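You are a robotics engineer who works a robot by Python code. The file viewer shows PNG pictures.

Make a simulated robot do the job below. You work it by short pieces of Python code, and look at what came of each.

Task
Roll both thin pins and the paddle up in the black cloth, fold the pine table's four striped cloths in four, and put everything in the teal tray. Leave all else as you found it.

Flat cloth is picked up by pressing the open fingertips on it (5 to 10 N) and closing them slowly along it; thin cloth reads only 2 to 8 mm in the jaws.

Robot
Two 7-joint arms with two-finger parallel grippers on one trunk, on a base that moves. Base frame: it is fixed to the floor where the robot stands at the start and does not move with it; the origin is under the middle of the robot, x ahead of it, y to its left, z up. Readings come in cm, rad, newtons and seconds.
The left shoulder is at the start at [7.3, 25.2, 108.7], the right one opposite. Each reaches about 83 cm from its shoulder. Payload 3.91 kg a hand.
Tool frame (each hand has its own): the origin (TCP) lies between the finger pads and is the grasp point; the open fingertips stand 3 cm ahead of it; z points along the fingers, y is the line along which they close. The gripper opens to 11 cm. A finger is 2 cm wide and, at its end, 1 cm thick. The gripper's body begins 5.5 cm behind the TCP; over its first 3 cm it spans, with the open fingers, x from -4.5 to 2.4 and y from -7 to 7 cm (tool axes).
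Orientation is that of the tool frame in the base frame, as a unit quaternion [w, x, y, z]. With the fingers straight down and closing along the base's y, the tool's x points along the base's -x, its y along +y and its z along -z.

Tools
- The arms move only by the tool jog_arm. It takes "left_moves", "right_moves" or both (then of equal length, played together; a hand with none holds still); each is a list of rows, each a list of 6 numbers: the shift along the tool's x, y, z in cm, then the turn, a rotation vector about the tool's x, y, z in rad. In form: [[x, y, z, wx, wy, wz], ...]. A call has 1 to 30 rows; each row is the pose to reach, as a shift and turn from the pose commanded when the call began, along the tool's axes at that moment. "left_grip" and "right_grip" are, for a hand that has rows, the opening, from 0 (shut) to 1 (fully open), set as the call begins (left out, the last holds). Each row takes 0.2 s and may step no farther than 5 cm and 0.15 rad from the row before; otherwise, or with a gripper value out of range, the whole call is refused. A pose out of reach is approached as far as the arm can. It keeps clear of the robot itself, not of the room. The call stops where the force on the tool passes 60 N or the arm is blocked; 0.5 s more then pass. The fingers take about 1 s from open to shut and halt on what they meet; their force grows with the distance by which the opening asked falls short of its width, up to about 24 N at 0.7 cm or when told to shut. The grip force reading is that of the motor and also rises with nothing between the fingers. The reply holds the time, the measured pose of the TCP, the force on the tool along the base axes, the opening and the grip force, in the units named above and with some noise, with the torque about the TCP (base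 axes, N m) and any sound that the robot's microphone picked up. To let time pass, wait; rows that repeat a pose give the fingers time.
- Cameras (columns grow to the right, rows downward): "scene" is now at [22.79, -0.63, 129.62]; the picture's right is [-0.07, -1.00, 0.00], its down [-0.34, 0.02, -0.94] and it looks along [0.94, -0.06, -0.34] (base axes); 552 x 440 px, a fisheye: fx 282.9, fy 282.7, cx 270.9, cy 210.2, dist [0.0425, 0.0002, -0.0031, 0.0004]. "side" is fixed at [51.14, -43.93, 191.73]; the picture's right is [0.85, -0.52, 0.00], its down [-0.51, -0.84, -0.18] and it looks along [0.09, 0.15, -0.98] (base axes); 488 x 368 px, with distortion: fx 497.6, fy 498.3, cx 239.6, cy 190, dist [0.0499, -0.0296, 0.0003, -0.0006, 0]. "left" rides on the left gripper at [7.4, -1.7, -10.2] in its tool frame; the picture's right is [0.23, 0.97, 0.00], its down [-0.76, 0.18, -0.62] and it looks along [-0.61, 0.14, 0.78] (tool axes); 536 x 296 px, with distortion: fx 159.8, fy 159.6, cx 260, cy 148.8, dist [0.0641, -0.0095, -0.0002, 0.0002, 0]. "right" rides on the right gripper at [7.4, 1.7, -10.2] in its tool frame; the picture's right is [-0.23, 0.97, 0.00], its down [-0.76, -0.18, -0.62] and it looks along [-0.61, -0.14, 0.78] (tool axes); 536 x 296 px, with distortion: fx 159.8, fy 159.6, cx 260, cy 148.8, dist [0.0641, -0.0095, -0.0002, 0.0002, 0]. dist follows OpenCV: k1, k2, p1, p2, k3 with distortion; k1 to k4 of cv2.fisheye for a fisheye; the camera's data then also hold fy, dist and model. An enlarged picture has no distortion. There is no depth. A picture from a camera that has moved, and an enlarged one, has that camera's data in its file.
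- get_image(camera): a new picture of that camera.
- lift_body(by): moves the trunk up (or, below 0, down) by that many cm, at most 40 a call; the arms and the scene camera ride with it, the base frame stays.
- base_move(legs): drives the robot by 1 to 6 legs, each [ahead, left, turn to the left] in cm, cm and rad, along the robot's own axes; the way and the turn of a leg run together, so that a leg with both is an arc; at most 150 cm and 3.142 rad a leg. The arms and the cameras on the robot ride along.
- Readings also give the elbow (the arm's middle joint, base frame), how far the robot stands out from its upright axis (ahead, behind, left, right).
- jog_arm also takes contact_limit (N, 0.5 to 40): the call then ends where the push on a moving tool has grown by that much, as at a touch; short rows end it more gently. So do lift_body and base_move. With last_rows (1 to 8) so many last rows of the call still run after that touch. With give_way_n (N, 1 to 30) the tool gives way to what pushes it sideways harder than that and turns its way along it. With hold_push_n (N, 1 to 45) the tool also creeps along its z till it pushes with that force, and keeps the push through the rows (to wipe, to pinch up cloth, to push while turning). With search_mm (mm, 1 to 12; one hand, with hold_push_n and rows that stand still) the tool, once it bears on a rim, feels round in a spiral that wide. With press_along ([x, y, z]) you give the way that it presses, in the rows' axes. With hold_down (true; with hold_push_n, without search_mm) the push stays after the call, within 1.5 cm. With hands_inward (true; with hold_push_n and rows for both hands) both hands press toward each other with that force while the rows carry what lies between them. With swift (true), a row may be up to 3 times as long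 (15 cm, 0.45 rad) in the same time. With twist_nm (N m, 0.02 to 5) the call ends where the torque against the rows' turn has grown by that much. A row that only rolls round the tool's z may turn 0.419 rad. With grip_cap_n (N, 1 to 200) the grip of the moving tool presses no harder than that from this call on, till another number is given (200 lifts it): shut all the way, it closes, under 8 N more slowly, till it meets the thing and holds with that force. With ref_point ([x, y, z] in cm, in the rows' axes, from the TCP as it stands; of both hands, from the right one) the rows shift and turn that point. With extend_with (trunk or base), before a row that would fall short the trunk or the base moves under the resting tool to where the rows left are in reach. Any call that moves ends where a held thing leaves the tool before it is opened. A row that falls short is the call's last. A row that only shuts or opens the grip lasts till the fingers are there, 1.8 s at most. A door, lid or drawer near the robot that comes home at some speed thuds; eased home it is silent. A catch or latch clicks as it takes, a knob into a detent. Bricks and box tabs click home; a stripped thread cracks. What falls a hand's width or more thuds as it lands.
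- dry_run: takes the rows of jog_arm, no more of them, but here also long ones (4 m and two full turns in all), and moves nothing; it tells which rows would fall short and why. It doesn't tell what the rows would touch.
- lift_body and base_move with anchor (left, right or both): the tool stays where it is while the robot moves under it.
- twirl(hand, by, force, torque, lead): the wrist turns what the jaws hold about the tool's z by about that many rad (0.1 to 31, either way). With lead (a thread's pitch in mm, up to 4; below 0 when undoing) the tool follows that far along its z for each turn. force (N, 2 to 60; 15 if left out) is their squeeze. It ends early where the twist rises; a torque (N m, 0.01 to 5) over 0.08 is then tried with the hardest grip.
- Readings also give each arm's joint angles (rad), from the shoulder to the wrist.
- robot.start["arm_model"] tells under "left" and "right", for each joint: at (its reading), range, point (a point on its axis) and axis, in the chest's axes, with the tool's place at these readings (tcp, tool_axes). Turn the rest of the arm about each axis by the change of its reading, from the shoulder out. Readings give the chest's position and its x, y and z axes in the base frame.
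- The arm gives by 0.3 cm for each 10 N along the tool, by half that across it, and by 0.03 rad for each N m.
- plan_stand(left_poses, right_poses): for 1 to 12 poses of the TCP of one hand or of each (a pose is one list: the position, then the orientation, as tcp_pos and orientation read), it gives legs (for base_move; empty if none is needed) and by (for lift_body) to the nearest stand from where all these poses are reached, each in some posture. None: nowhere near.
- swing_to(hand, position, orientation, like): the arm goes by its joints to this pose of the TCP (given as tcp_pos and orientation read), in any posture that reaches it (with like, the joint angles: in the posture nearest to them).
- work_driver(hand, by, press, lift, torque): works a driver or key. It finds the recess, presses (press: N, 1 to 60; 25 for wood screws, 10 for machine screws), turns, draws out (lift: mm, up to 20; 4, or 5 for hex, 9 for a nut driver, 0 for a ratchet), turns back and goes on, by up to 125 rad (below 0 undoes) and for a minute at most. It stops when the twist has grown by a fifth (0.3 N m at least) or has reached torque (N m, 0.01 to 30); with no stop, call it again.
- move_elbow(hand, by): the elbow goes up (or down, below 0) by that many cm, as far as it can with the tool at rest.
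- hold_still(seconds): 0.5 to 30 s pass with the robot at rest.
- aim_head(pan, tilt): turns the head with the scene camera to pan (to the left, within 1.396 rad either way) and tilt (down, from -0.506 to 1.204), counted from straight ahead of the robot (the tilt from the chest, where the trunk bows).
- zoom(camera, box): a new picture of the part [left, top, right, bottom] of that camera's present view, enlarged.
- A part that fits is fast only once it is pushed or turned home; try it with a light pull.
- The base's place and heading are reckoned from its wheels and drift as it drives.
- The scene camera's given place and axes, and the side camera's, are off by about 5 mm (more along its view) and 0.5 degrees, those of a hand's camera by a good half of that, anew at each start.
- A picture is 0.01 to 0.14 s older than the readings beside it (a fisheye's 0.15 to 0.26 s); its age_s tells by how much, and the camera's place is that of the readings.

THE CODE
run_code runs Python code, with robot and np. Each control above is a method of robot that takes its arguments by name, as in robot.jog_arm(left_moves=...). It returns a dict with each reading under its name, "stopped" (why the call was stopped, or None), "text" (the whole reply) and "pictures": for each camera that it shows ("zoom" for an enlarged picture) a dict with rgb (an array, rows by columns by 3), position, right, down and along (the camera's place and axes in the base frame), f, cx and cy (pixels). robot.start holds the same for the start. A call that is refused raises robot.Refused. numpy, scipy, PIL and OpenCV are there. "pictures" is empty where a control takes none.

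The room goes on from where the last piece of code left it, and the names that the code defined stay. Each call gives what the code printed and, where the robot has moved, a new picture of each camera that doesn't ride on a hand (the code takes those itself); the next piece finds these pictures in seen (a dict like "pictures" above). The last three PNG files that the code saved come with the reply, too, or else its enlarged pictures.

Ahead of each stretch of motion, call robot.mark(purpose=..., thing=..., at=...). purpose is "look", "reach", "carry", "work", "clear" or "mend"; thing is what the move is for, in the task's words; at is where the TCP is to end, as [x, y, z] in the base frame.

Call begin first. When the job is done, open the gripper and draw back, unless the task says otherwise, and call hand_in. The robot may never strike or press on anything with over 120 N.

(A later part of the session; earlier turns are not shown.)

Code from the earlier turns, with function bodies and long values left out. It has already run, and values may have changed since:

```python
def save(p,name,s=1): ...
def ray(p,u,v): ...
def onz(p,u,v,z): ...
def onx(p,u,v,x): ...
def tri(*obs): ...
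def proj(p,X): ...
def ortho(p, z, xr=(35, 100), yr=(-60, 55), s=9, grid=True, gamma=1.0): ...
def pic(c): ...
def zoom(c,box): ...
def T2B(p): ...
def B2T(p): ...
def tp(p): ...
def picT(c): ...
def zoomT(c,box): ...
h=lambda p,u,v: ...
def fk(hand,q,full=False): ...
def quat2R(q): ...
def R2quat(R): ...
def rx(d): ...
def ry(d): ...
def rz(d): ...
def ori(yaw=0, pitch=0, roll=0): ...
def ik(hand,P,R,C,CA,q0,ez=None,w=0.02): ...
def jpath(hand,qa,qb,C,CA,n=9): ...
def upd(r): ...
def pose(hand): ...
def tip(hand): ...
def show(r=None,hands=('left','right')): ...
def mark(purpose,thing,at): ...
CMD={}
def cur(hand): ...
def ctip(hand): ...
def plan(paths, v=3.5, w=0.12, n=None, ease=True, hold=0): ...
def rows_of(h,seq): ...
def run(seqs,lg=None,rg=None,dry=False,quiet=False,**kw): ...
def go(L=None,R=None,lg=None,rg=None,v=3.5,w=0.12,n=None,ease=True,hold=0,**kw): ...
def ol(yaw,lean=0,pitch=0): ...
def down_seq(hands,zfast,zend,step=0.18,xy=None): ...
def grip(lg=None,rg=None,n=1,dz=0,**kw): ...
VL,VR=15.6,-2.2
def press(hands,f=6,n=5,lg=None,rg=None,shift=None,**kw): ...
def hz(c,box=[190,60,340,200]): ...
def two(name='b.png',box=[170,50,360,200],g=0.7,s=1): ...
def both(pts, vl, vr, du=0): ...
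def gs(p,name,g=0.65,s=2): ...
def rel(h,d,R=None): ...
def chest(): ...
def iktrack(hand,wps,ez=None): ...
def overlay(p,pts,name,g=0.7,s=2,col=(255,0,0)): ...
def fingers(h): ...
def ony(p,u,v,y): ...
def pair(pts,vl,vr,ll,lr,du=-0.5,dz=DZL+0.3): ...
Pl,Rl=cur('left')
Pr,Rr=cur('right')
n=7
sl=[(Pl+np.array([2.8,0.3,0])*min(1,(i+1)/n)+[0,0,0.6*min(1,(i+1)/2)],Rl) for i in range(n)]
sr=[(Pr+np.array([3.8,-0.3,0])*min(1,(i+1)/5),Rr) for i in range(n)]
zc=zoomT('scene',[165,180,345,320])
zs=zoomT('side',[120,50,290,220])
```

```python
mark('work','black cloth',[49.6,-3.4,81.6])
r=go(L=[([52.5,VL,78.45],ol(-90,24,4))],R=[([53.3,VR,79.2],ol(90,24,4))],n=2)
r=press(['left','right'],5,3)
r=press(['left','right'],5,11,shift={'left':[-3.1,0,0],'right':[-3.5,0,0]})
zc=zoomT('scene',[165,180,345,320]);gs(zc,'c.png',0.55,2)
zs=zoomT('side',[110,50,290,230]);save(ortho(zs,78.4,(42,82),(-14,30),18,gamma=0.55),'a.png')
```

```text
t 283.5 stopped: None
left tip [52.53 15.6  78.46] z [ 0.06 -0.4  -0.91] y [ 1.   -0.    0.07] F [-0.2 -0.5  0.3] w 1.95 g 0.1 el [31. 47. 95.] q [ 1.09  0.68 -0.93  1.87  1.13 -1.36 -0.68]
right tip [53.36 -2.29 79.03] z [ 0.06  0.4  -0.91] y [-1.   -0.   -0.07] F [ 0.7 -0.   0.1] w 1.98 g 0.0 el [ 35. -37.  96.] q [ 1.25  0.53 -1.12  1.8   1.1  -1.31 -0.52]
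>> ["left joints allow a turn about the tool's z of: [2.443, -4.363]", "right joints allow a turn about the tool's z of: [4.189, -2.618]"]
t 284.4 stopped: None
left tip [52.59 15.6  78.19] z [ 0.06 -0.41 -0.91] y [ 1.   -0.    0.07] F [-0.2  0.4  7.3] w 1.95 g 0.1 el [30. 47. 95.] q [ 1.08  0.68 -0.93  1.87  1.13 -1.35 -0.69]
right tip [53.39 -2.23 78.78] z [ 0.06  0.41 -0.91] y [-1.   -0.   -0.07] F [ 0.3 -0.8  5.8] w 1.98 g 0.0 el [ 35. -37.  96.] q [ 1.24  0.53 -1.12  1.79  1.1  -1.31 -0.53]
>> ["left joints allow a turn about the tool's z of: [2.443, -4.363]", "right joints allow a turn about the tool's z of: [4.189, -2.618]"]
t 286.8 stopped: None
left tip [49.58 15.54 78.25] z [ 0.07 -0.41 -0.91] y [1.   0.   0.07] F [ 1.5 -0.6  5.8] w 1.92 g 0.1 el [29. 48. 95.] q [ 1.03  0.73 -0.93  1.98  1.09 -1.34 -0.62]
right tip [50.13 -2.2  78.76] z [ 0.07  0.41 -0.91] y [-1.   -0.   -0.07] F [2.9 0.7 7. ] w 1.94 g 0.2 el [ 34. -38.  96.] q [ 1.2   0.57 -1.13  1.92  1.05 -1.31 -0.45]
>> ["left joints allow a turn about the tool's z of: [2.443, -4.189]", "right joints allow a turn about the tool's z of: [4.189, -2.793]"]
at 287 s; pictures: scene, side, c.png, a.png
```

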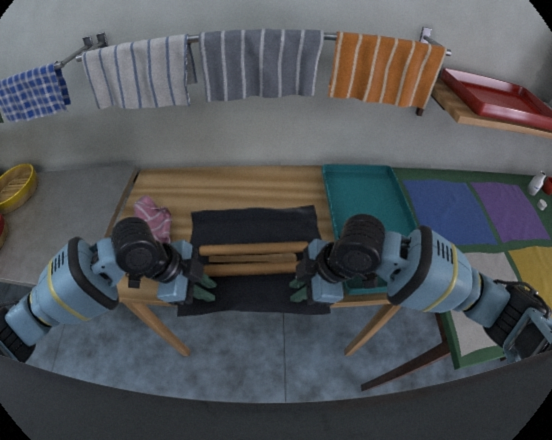

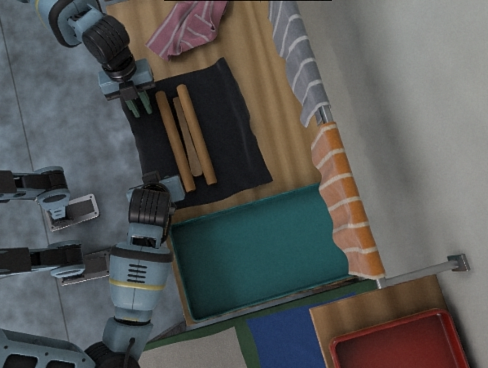

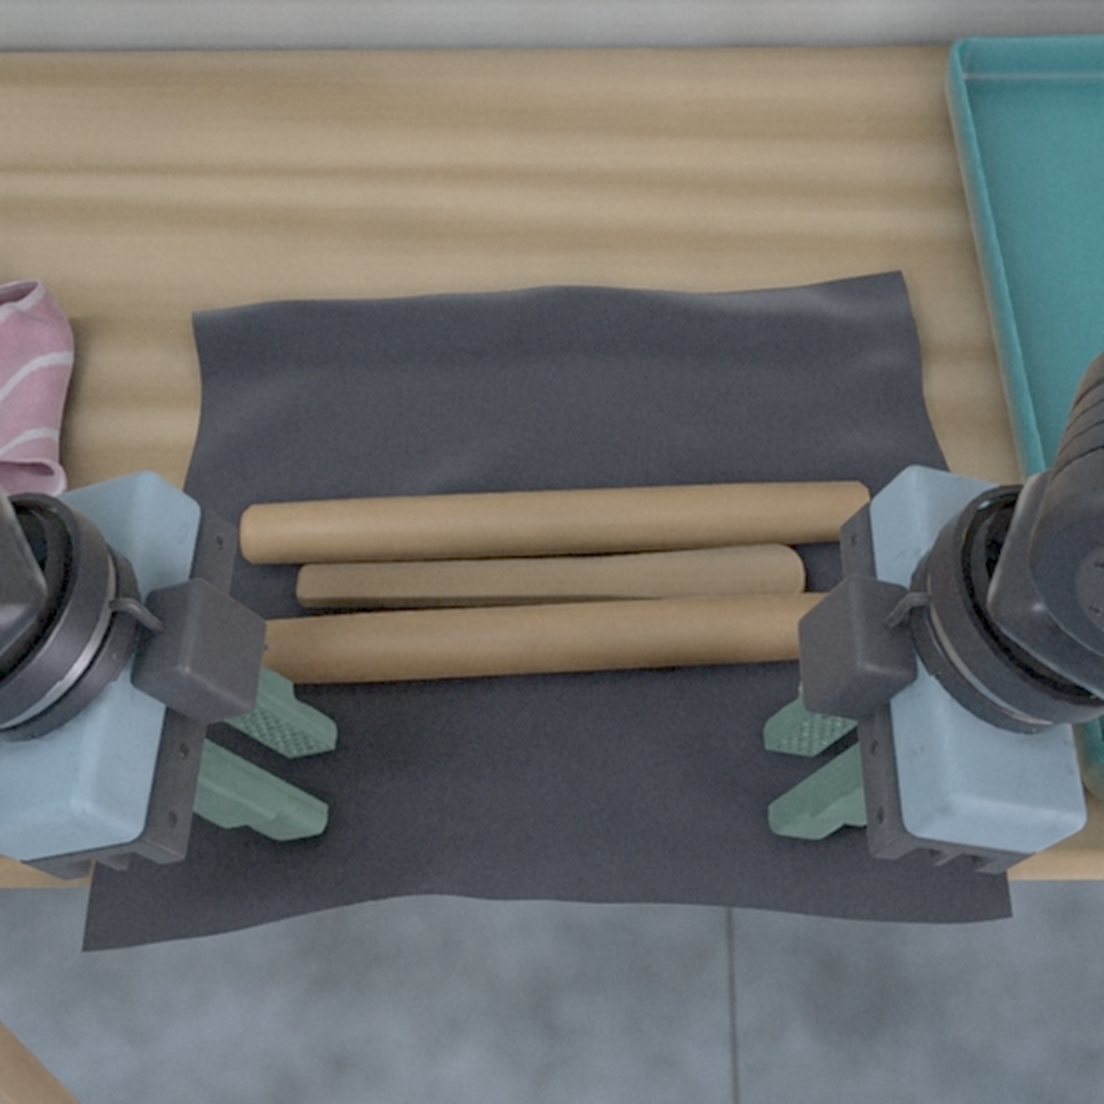

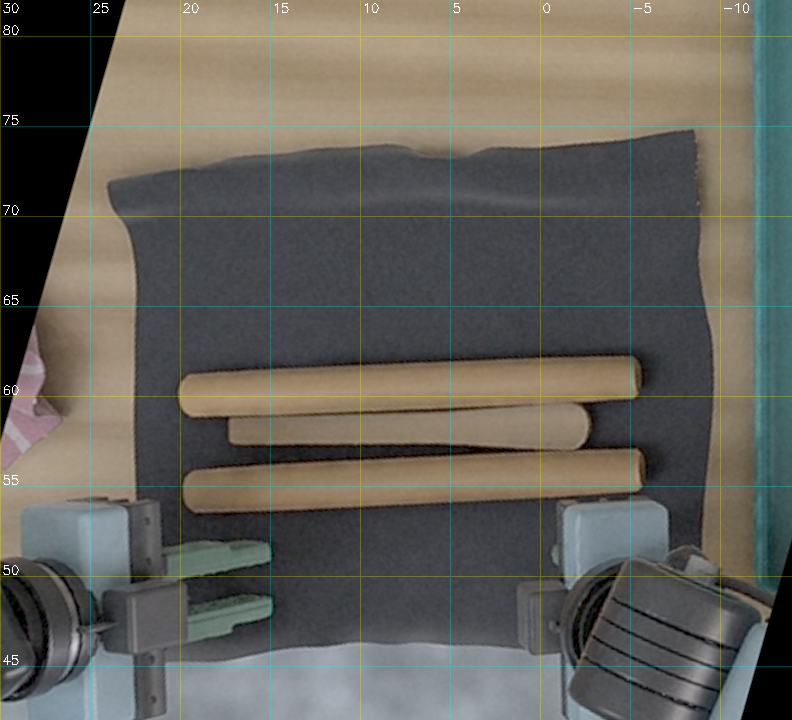

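```python
r=press(['left','right'],5,4,shift={'left':[-0.7,0,0],'right':[-0.7,0,0]})
mark('reach','black cloth',[41,-3,78.5])
P=both([(48.6,81.5,24,10),(46.5,83,24,28),(43.5,80,24,58),(43.7,77.9,15,80)],VL,VR,-0.6)
r=go(**P,lg=3.6,rg=3.6)
two('b.png',box=[170,50,360,200],s=1)
zc=zoomT('scene',[165,200,345,340]);gs(zc,'c.png',0.55,2)
zs=zoomT('side',[100,50,290,240]);save(ortho(zs,78.0,(40,80),(-14,30),18,gamma=0.55),'a.png')
```

```text
t 288.2 stopped: None
left tip [48.84 15.56 78.22] z [ 0.07 -0.41 -0.91] y [1.   0.   0.07] F [ 0.9 -0.7  3.5] w 1.94 g 0.0 el [28. 49. 95.] q [ 1.02  0.74 -0.93  2.01  1.09 -1.34 -0.61]
right tip [49.32 -2.17 78.75] z [ 0.07  0.41 -0.91] y [-1.   -0.   -0.07] F [2.7 0.8 6.2] w 1.94 g 0.0 el [ 34. -38.  96.] q [ 1.19  0.58 -1.13  1.94  1.04 -1.32 -0.43]
>> ["left joints allow a turn about the tool's z of: [2.443, -4.189]", "right joints allow a turn about the tool's z of: [4.189, -2.793]"]
t 291.7 stopped: None
left tip [43.09 15.65 76.93] z [ 0.95 -0.26 -0.17] y [ 0.18 -0.    0.98] F [ 0.3 -1.4  1.1] w 3.65 g 0.1 el [ 6. 46. 89.] q [ 0.13  0.65 -0.89  2.1  -1.35 -0.74  0.09]
right tip [43.58 -2.27 77.55] z [ 0.95  0.26 -0.17] y [-0.18 -0.   -0.98] F [ 0.8  0.  -0.7] w 3.65 g 0.1 el [ 19. -38.  87.] q [ 0.64  0.58 -1.48  2.03 -1.16 -1.2   0.08]
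>> ["left joints allow a turn about the tool's z of: [3.142, -3.491]", "right joints allow a turn about the tool's z of: [3.142, -3.665]"]
at 292 s; pictures: scene, side, b.png, c.png, a.png
```

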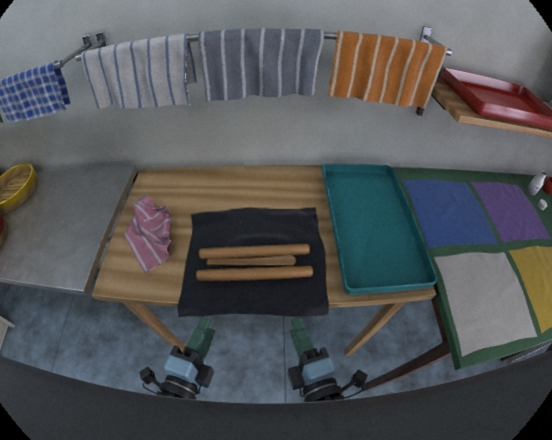

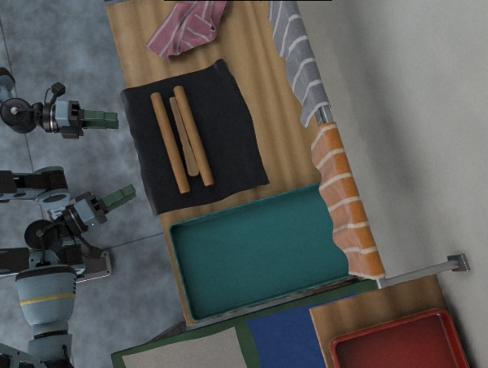

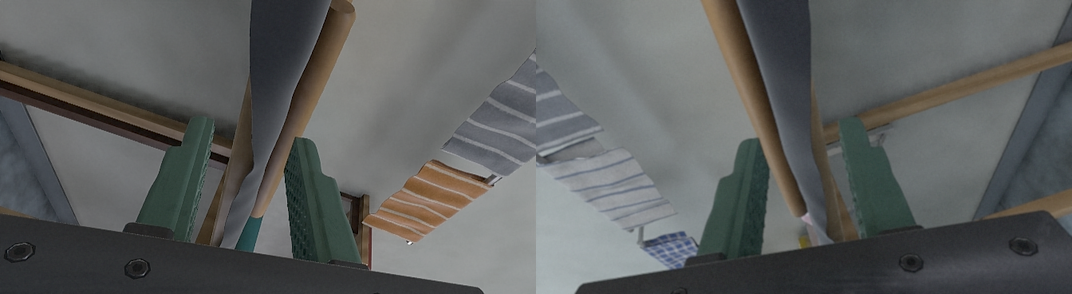

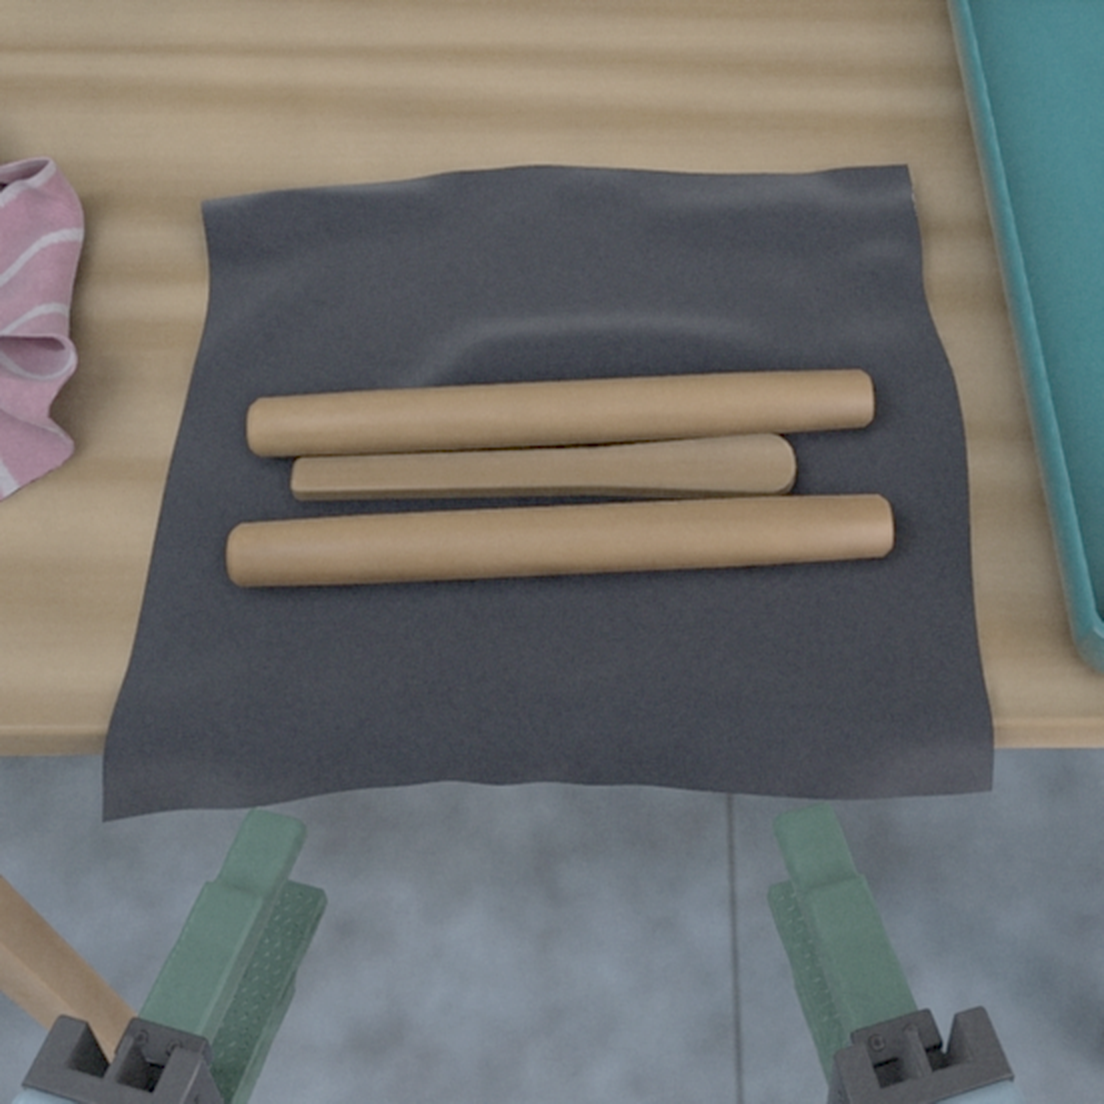

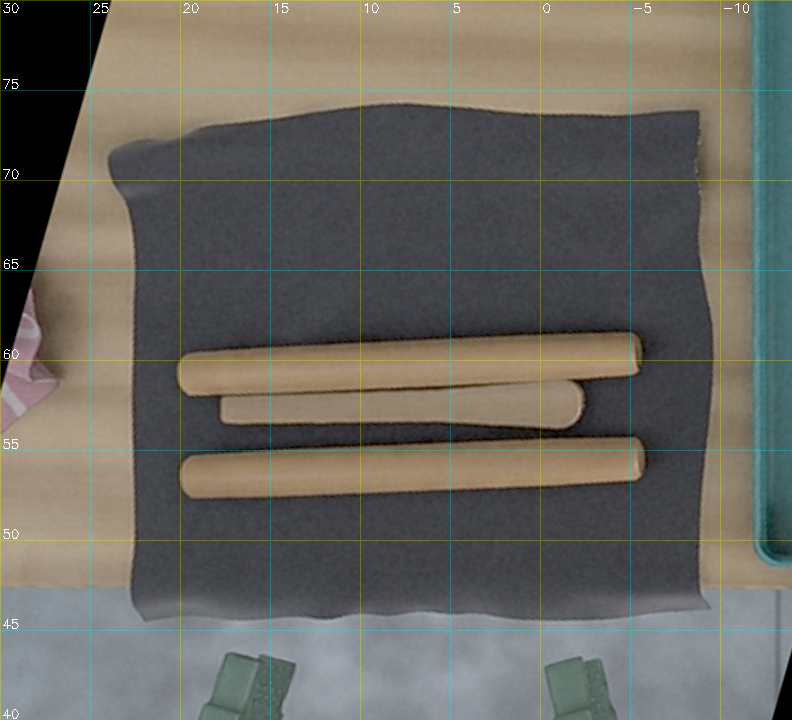

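```python
r=go(L=[([46.45,VL,77.35],ol(-90,15,80))],R=[([47.3,VR,77.95],ol(90,15,80))],v=1.2,n=5,contact_limit=8)
r=go(L=[([46.45,VL,77.6],ol(-90,15,80))],R=[([47.3,VR,78.3],ol(90,15,80))],lg=0,rg=0,n=4,grip_cap_n=200)
two('b.png',box=[200,80,330,190],s=1)
zc=zoomT('scene',[165,200,345,340]);gs(zc,'c.png',0.55,2)
```

```text
t 293.7 stopped: None
left tip [46.46 15.66 77.12] z [ 0.95 -0.26 -0.17] y [ 0.18 -0.    0.98] F [-0.1 -1.3  0.8] w 3.65 g 0.0 el [ 8. 46. 88.] q [ 0.21  0.63 -0.86  2.07 -1.24 -0.7   0.04]
right tip [47.27 -2.25 77.6 ] z [ 0.95  0.26 -0.17] y [-0.18 -0.   -0.98] F [ 0.9  0.1 -0.6] w 3.65 g 0.0 el [ 21. -38.  87.] q [ 0.69  0.56 -1.43  1.99 -1.09 -1.14  0.08]
>> ["left joints allow a turn about the tool's z of: [3.316, -5.585]", "right joints allow a turn about the tool's z of: [3.316, -3.665]"]
t 295.3 stopped: None
left tip [46.19 15.62 77.31] z [ 0.95 -0.26 -0.18] y [ 0.18 -0.01  0.98] F [-3.8 -1.   0.3] w 0.18 g 25.0 el [ 8. 46. 88.] q [ 0.2   0.63 -0.86  2.08 -1.23 -0.7   0.03]
right tip [47.23 -2.21 78.22] z [ 0.95  0.26 -0.16] y [-0.17 -0.01 -0.99] F [0.9 1.4 4.4] w 0.18 g 23.6 el [ 21. -38.  87.] q [ 0.7   0.57 -1.43  2.   -1.09 -1.14  0.06]
>> ["left joints allow a turn about the tool's z of: [3.316, -5.585]", "right joints allow a turn about the tool's z of: [3.491, -3.665]"]
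at 295 s; pictures: scene, side, b.png, c.png
```

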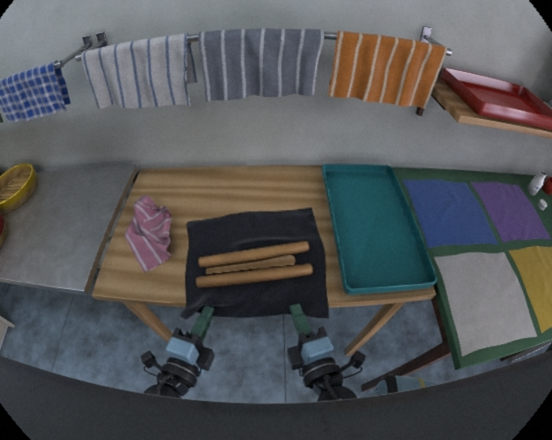

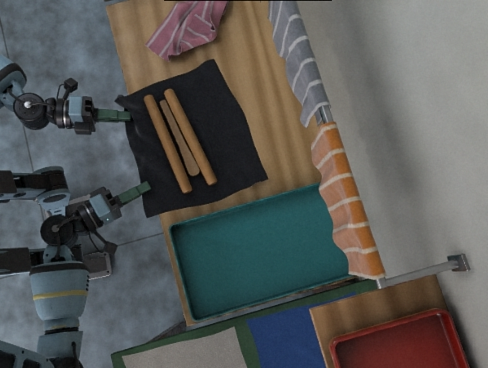

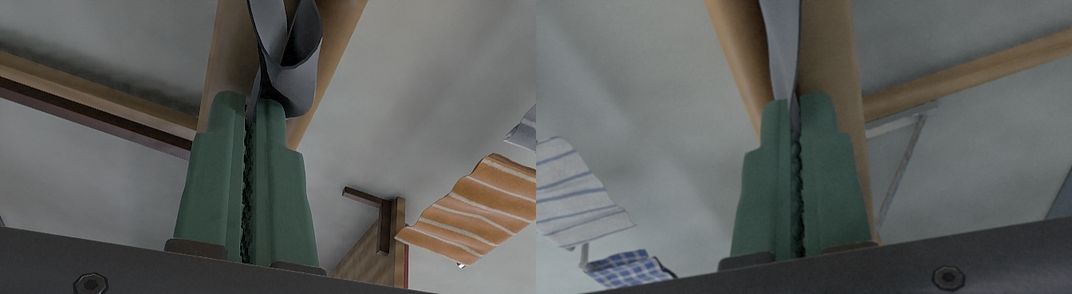

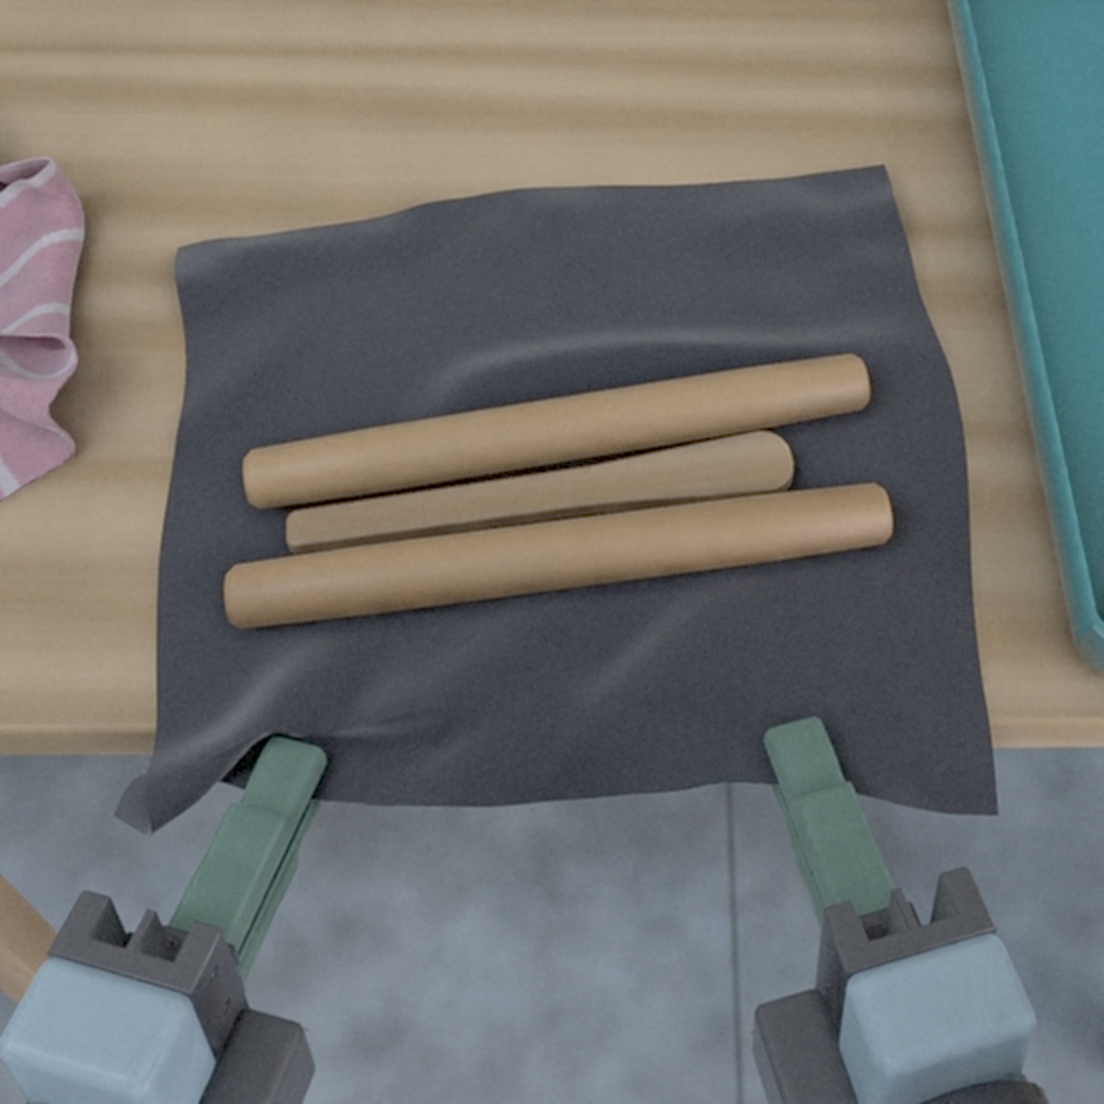

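```python
zs=zoomT('side',[100,50,290,240]);save(np.hstack([ortho(zs,79.6,(40,80),(-14,30),14,gamma=0.55),ortho(zs,78.3,(40,80),(-14,30),14,gamma=0.55)]),'a.png')
```

```text
at 295 s; pictures: a.png
```

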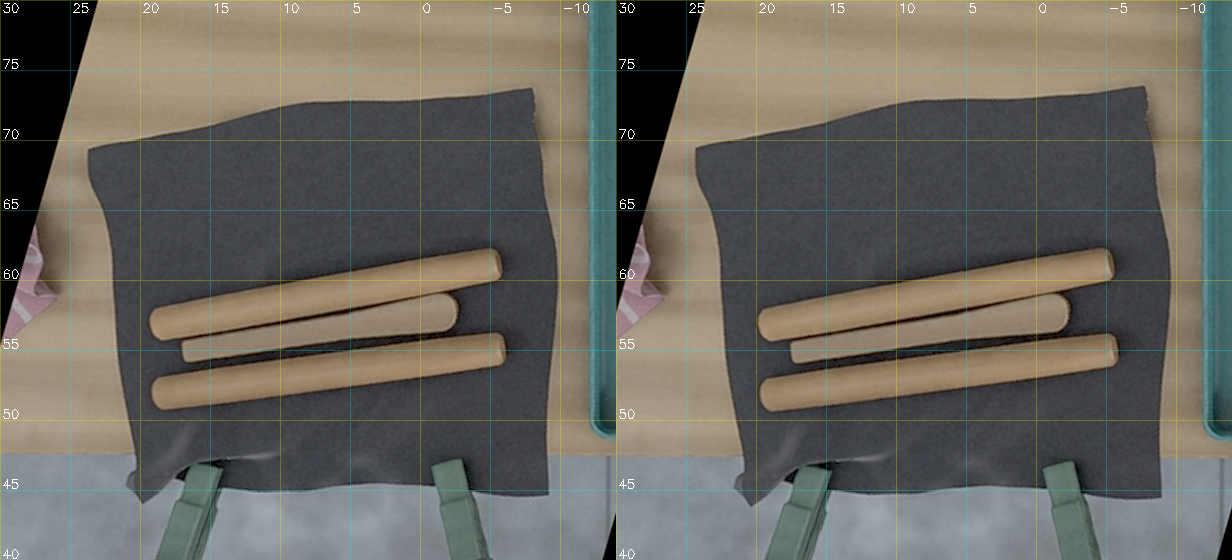

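```python
mark('work','black cloth',[58.5,-1.8,84.6])
Lw=[([45.7,15.6,78.6],ol(-90,15,78)),([46.0,15.6,81.0],ol(-90,16,70)),([48.0,15.8,83.1],ol(-90,18,55)),([50.6,16.1,84.0],ol(-90,20,35)),([53.7,16.5,83.2],ol(-90,21,12)),([56.2,16.9,81.3],ol(-90,22,-8))]
Rw=[([47.3,-2.2,79.5],ol(90,15,78)),([48.5,-2.1,81.9],ol(90,16,70)),([50.8,-1.9,84.1],ol(90,18,55)),([53.4,-1.6,85.0],ol(90,20,35)),([56.3,-1.3,84.0],ol(90,21,12)),([58.3,-1.0,82.1],ol(90,22,-8))]
r=go(L=Lw,R=Rw,v=1.6,w=0.1)
two('b.png',box=[150,10,380,180],s=1)
zc=zoomT('scene',[165,190,345,330]);gs(zc,'c.png',0.55,2)
zs=zoomT('side',[100,50,290,240]);save(ortho(zs,79.6,(42,80),(-14,30),18,gamma=0.55),'a.png')
```

```text
t 299.4 stopped: None
left tip [56.14 16.88 81.09] z [-0.13 -0.38 -0.92] y [ 0.99 -0.   -0.14] F [-0.2 -1.7  0. ] w 0.18 g 24.0 el [34. 43. 95.] q [ 1.17  0.52 -0.77  1.59  1.24 -1.67 -0.79]
right tip [58.21 -1.05 81.68] z [-0.13  0.37 -0.92] y [-0.99  0.    0.14] F [0.5 1.4 0. ] w 0.18 g 24.0 el [ 39. -30.  97.] q [ 1.32  0.3  -0.93  1.42  1.21 -1.59 -0.67]
>> ["left joints allow a turn about the tool's z of: [2.269, -4.014]", "right joints allow a turn about the tool's z of: [4.014, -2.269]"]
at 299 s; pictures: scene, side, b.png, c.png, a.png
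```

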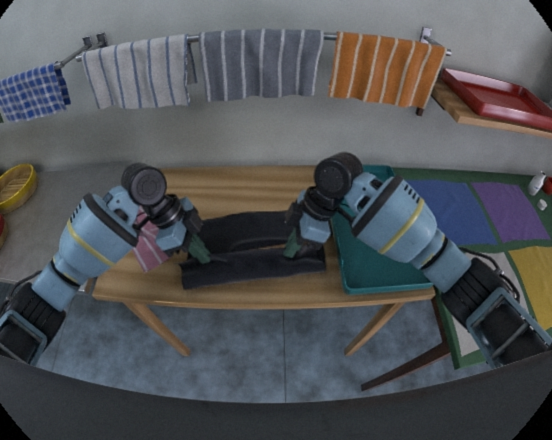

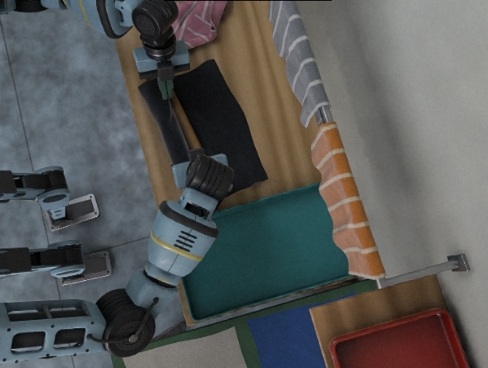

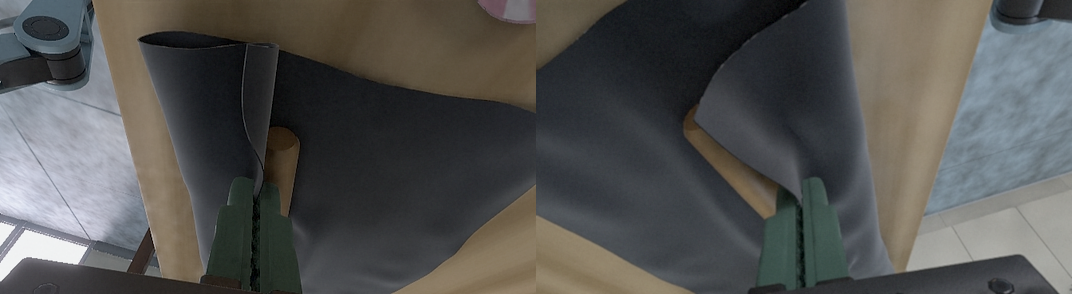

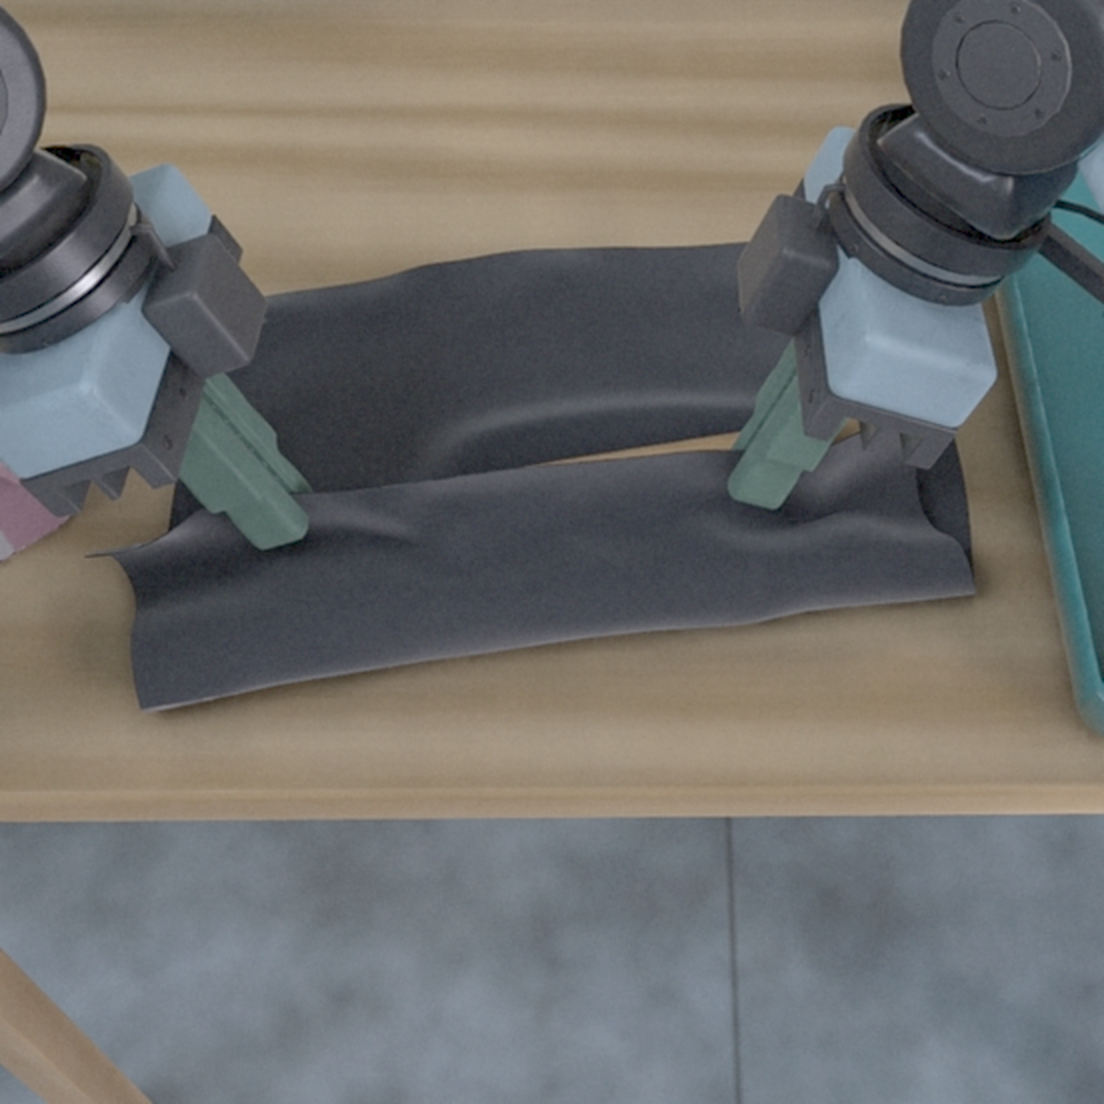

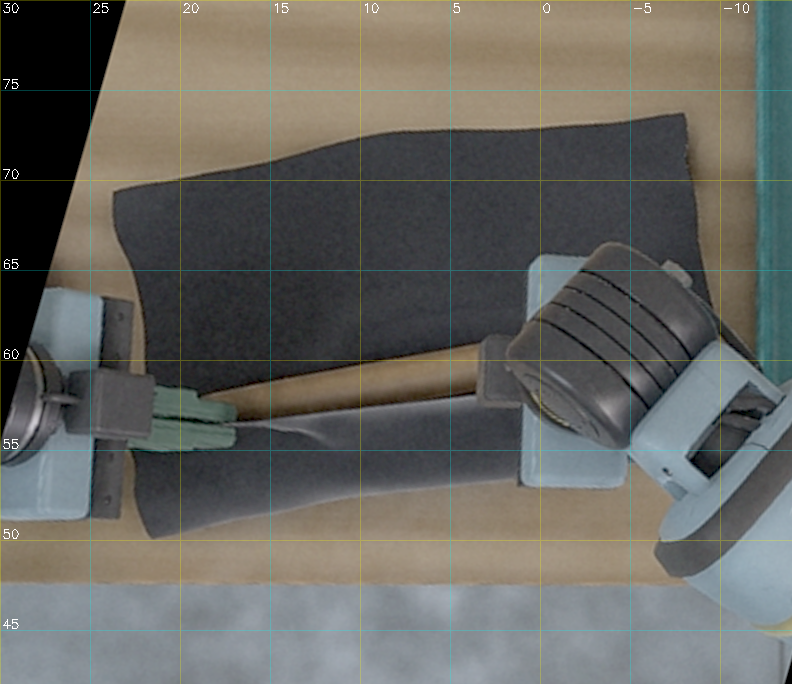

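```python
r=go(L=[([58.0,17.1,81.3],ol(-90,22,-10))],R=[([59.1,-0.9,82.05],ol(90,22,-10))],v=0.7,n=4)
zs0=zoomT('side',[100,50,290,240])
r=go(L=[([59.0,17.2,81.4],ol(-90,22,-10)),([61.8,17.6,81.0],ol(-90,22,-10))],R=[([60.1,-0.8,82.1],ol(90,22,-10)),([63.6,-0.4,81.9],ol(90,22,-10))],lg=1.6,rg=1.6,n=7)
two('b.png',box=[150,10,380,180],s=1)
zc=zoomT('scene',[165,190,345,330]);gs(zc,'c.png',0.55,2)
zs=zoomT('side',[100,50,290,240]);save(np.hstack([ortho(zs0,79.6,(42,80),(-14,30),14,gamma=0.55),ortho(zs,79.6,(42,80),(-14,30),14,gamma=0.55)]),'a.png')
```

```text
t 300.6 stopped: None
left tip [57.99 17.11 81.03] z [-0.16 -0.37 -0.91] y [ 0.99 -0.   -0.17] F [-0.3 -1.8  0.2] w 0.18 g 23.8 el [36. 41. 96.] q [ 1.22  0.47 -0.77  1.47  1.25 -1.69 -0.84]
right tip [59.08 -0.92 81.62] z [-0.16  0.37 -0.92] y [-0.98  0.    0.18] F [ 0.6  1.5 -0.3] w 0.18 g 23.1 el [ 39. -29.  98.] q [ 1.34  0.27 -0.93  1.34  1.23 -1.61 -0.7 ]
>> ["left joints allow a turn about the tool's z of: [2.094, -4.014]", "right joints allow a turn about the tool's z of: [4.014, -2.269]"]
t 302.4 stopped: None
left tip [61.76 17.58 80.77] z [-0.17 -0.37 -0.91] y [ 0.98 -0.   -0.18] F [-0.3 -0.6 -0.1] w 1.58 g 0.0 el [38. 39. 98.] q [ 1.31  0.41 -0.78  1.26  1.25 -1.69 -0.95]
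right tip [63.58 -0.53 81.45] z [-0.17  0.37 -0.91] y [-0.98  0.    0.18] F [ 0.5  0.7 -0.3] w 1.58 g 0.0 el [ 41. -26. 100.] q [ 1.44  0.17 -0.93  1.05  1.23 -1.59 -0.85]
>> ["left joints allow a turn about the tool's z of: [2.094, -4.189]", "right joints allow a turn about the tool's z of: [4.014, -2.094]"]
at 302 s; pictures: scene, side, b.png, c.png, a.png
```

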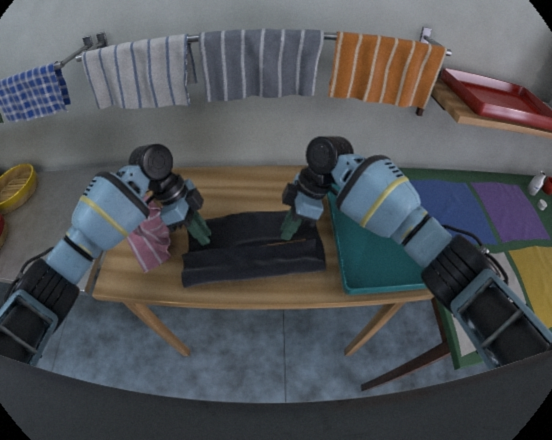

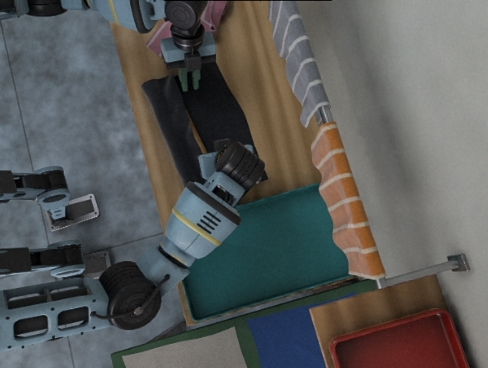

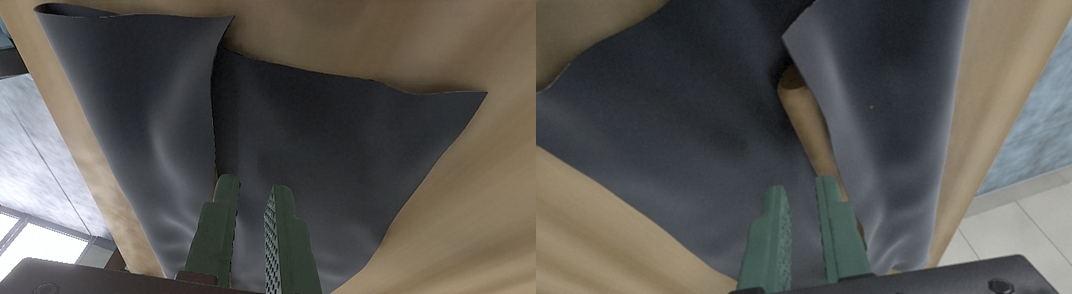

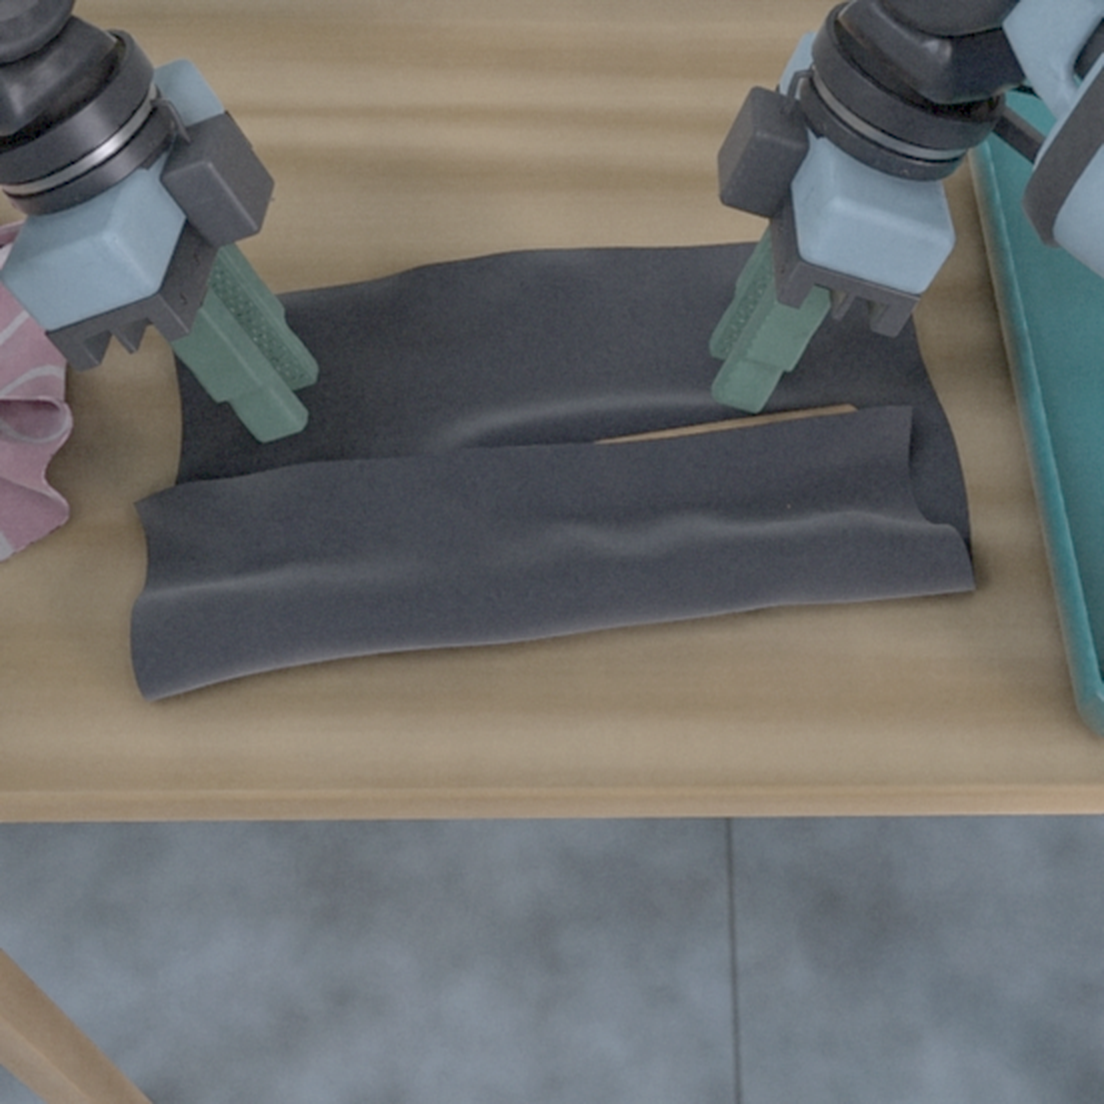

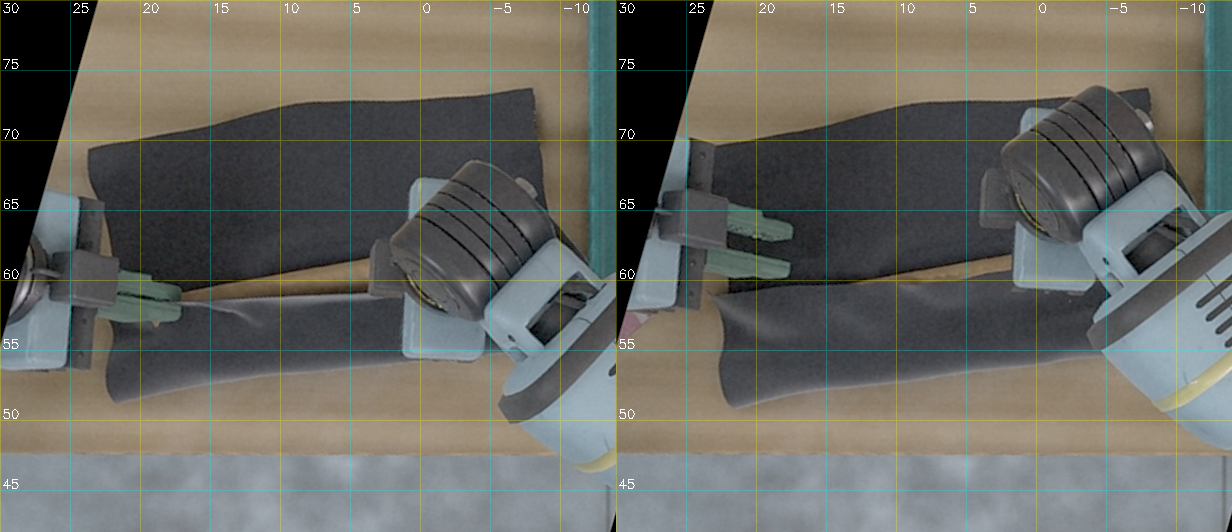

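```python
print({k:[round(x,2) for x in j['range']] for k,j in enumerate(robot.start['arm_model']['right']['joints'])} if 'joints' in robot.start['arm_model']['right'] else robot.start['arm_model']['right'].keys())
mark('work','thin pins and paddle',[57.4,6,81.7])
Rq=ol(98,15)
r=go(R=[([62.5,0.8,83.2],ol(92,20,-6)),([58.2,6,83.2],Rq),([57.35,7,81.8],Rq),([57.35,7,79.1],Rq)],rg=9.3,v=2.5)
zr=zoomT('right',[170,20,360,170]);gs(zr,'a.png',0.6,2)
zs=zoomT('side',[100,50,290,240]);save(ortho(zs,79.6,(42,80),(-14,30),18,gamma=0.55),'b.png')
```

```text
dict_keys(['at', 'range', 'point', 'axis', 'slides', 'tcp', 'tool_axes'])
t 304.2 stopped: None
right tip [57.28  6.94 78.57] z [-0.04  0.25 -0.97] y [-0.99 -0.14  0.01] F [ 0.5  0.4 -0.1] w 9.26 g 0.2 el [ 40. -23.  97.] q [ 1.37  0.11 -1.11  1.33  1.04 -1.53 -0.69]
>> ["right joints allow a turn about the tool's z of: [4.014, -2.443]"]
at 304 s; pictures: scene, side, a.png, b.png
```

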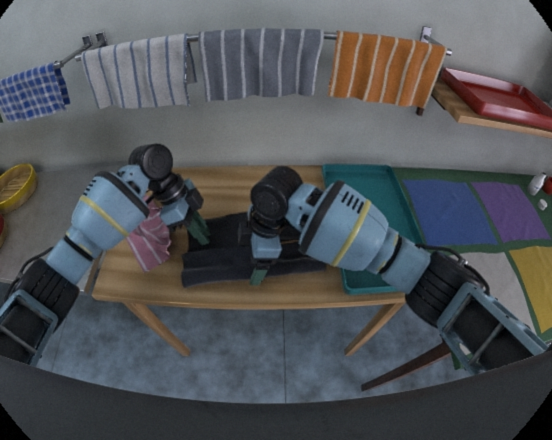

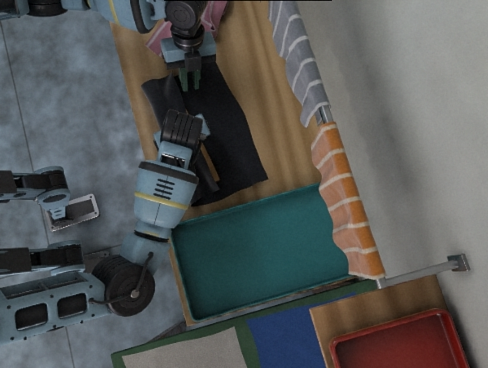

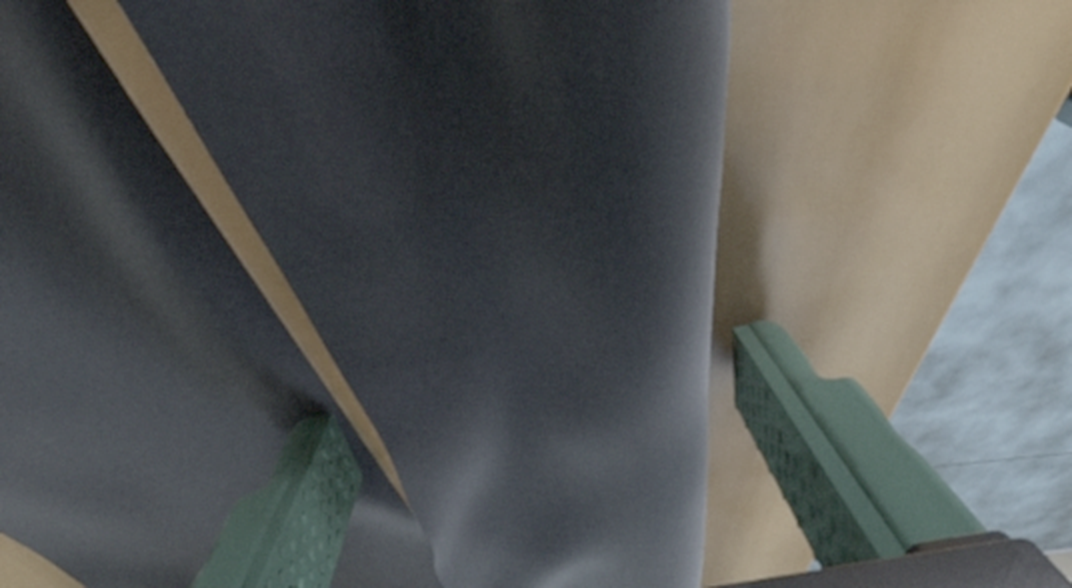

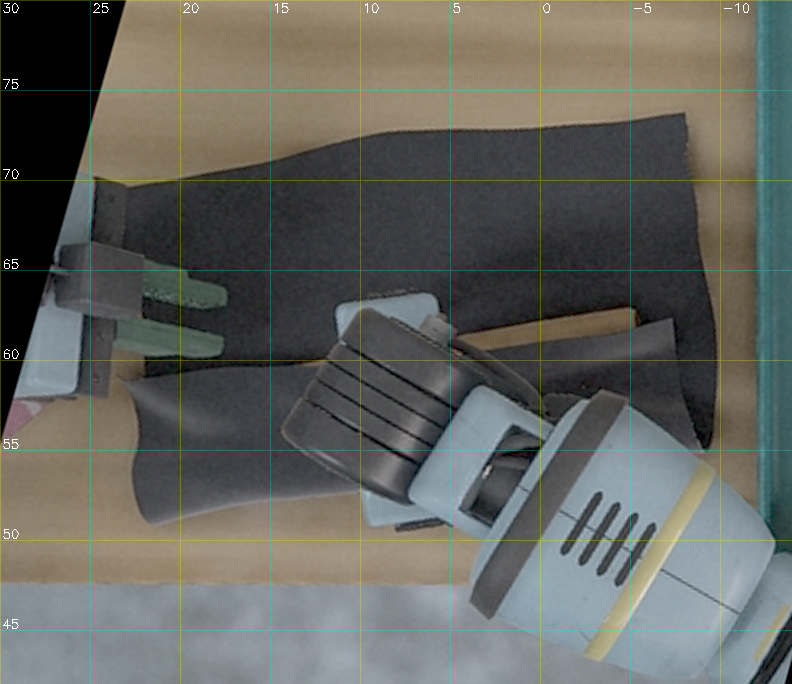

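```python
print(robot.start['arm_model']['right']['range'])
CMD.clear()
r=grip(rg=4.6,dz=0.15,grip_cap_n=7)
zr=zoomT('right',[170,20,360,170]);gs(zr,'a.png',0.6,2)
```

```text
[[-1.15192, 2.96706], [-0.40143, 2.56563], [-2.56563, 2.56563], [0.03491, 2.51327], [-2.86234, 2.86234], [-2.00713, 2.00713], [-3.00197, 3.00197]]
t 305.3 stopped: None
right tip [57.34  6.96 78.83] z [-0.04  0.25 -0.97] y [-0.99 -0.14  0.01] F [ 0.3  0.4 -0.2] w 7.76 g 0.0 el [ 40. -23.  97.] q [ 1.37  0.11 -1.11  1.33  1.04 -1.53 -0.69]
>> ["right joints allow a turn about the tool's z of: [4.014, -2.443]"]
at 305 s; pictures: scene, side, a.png
```

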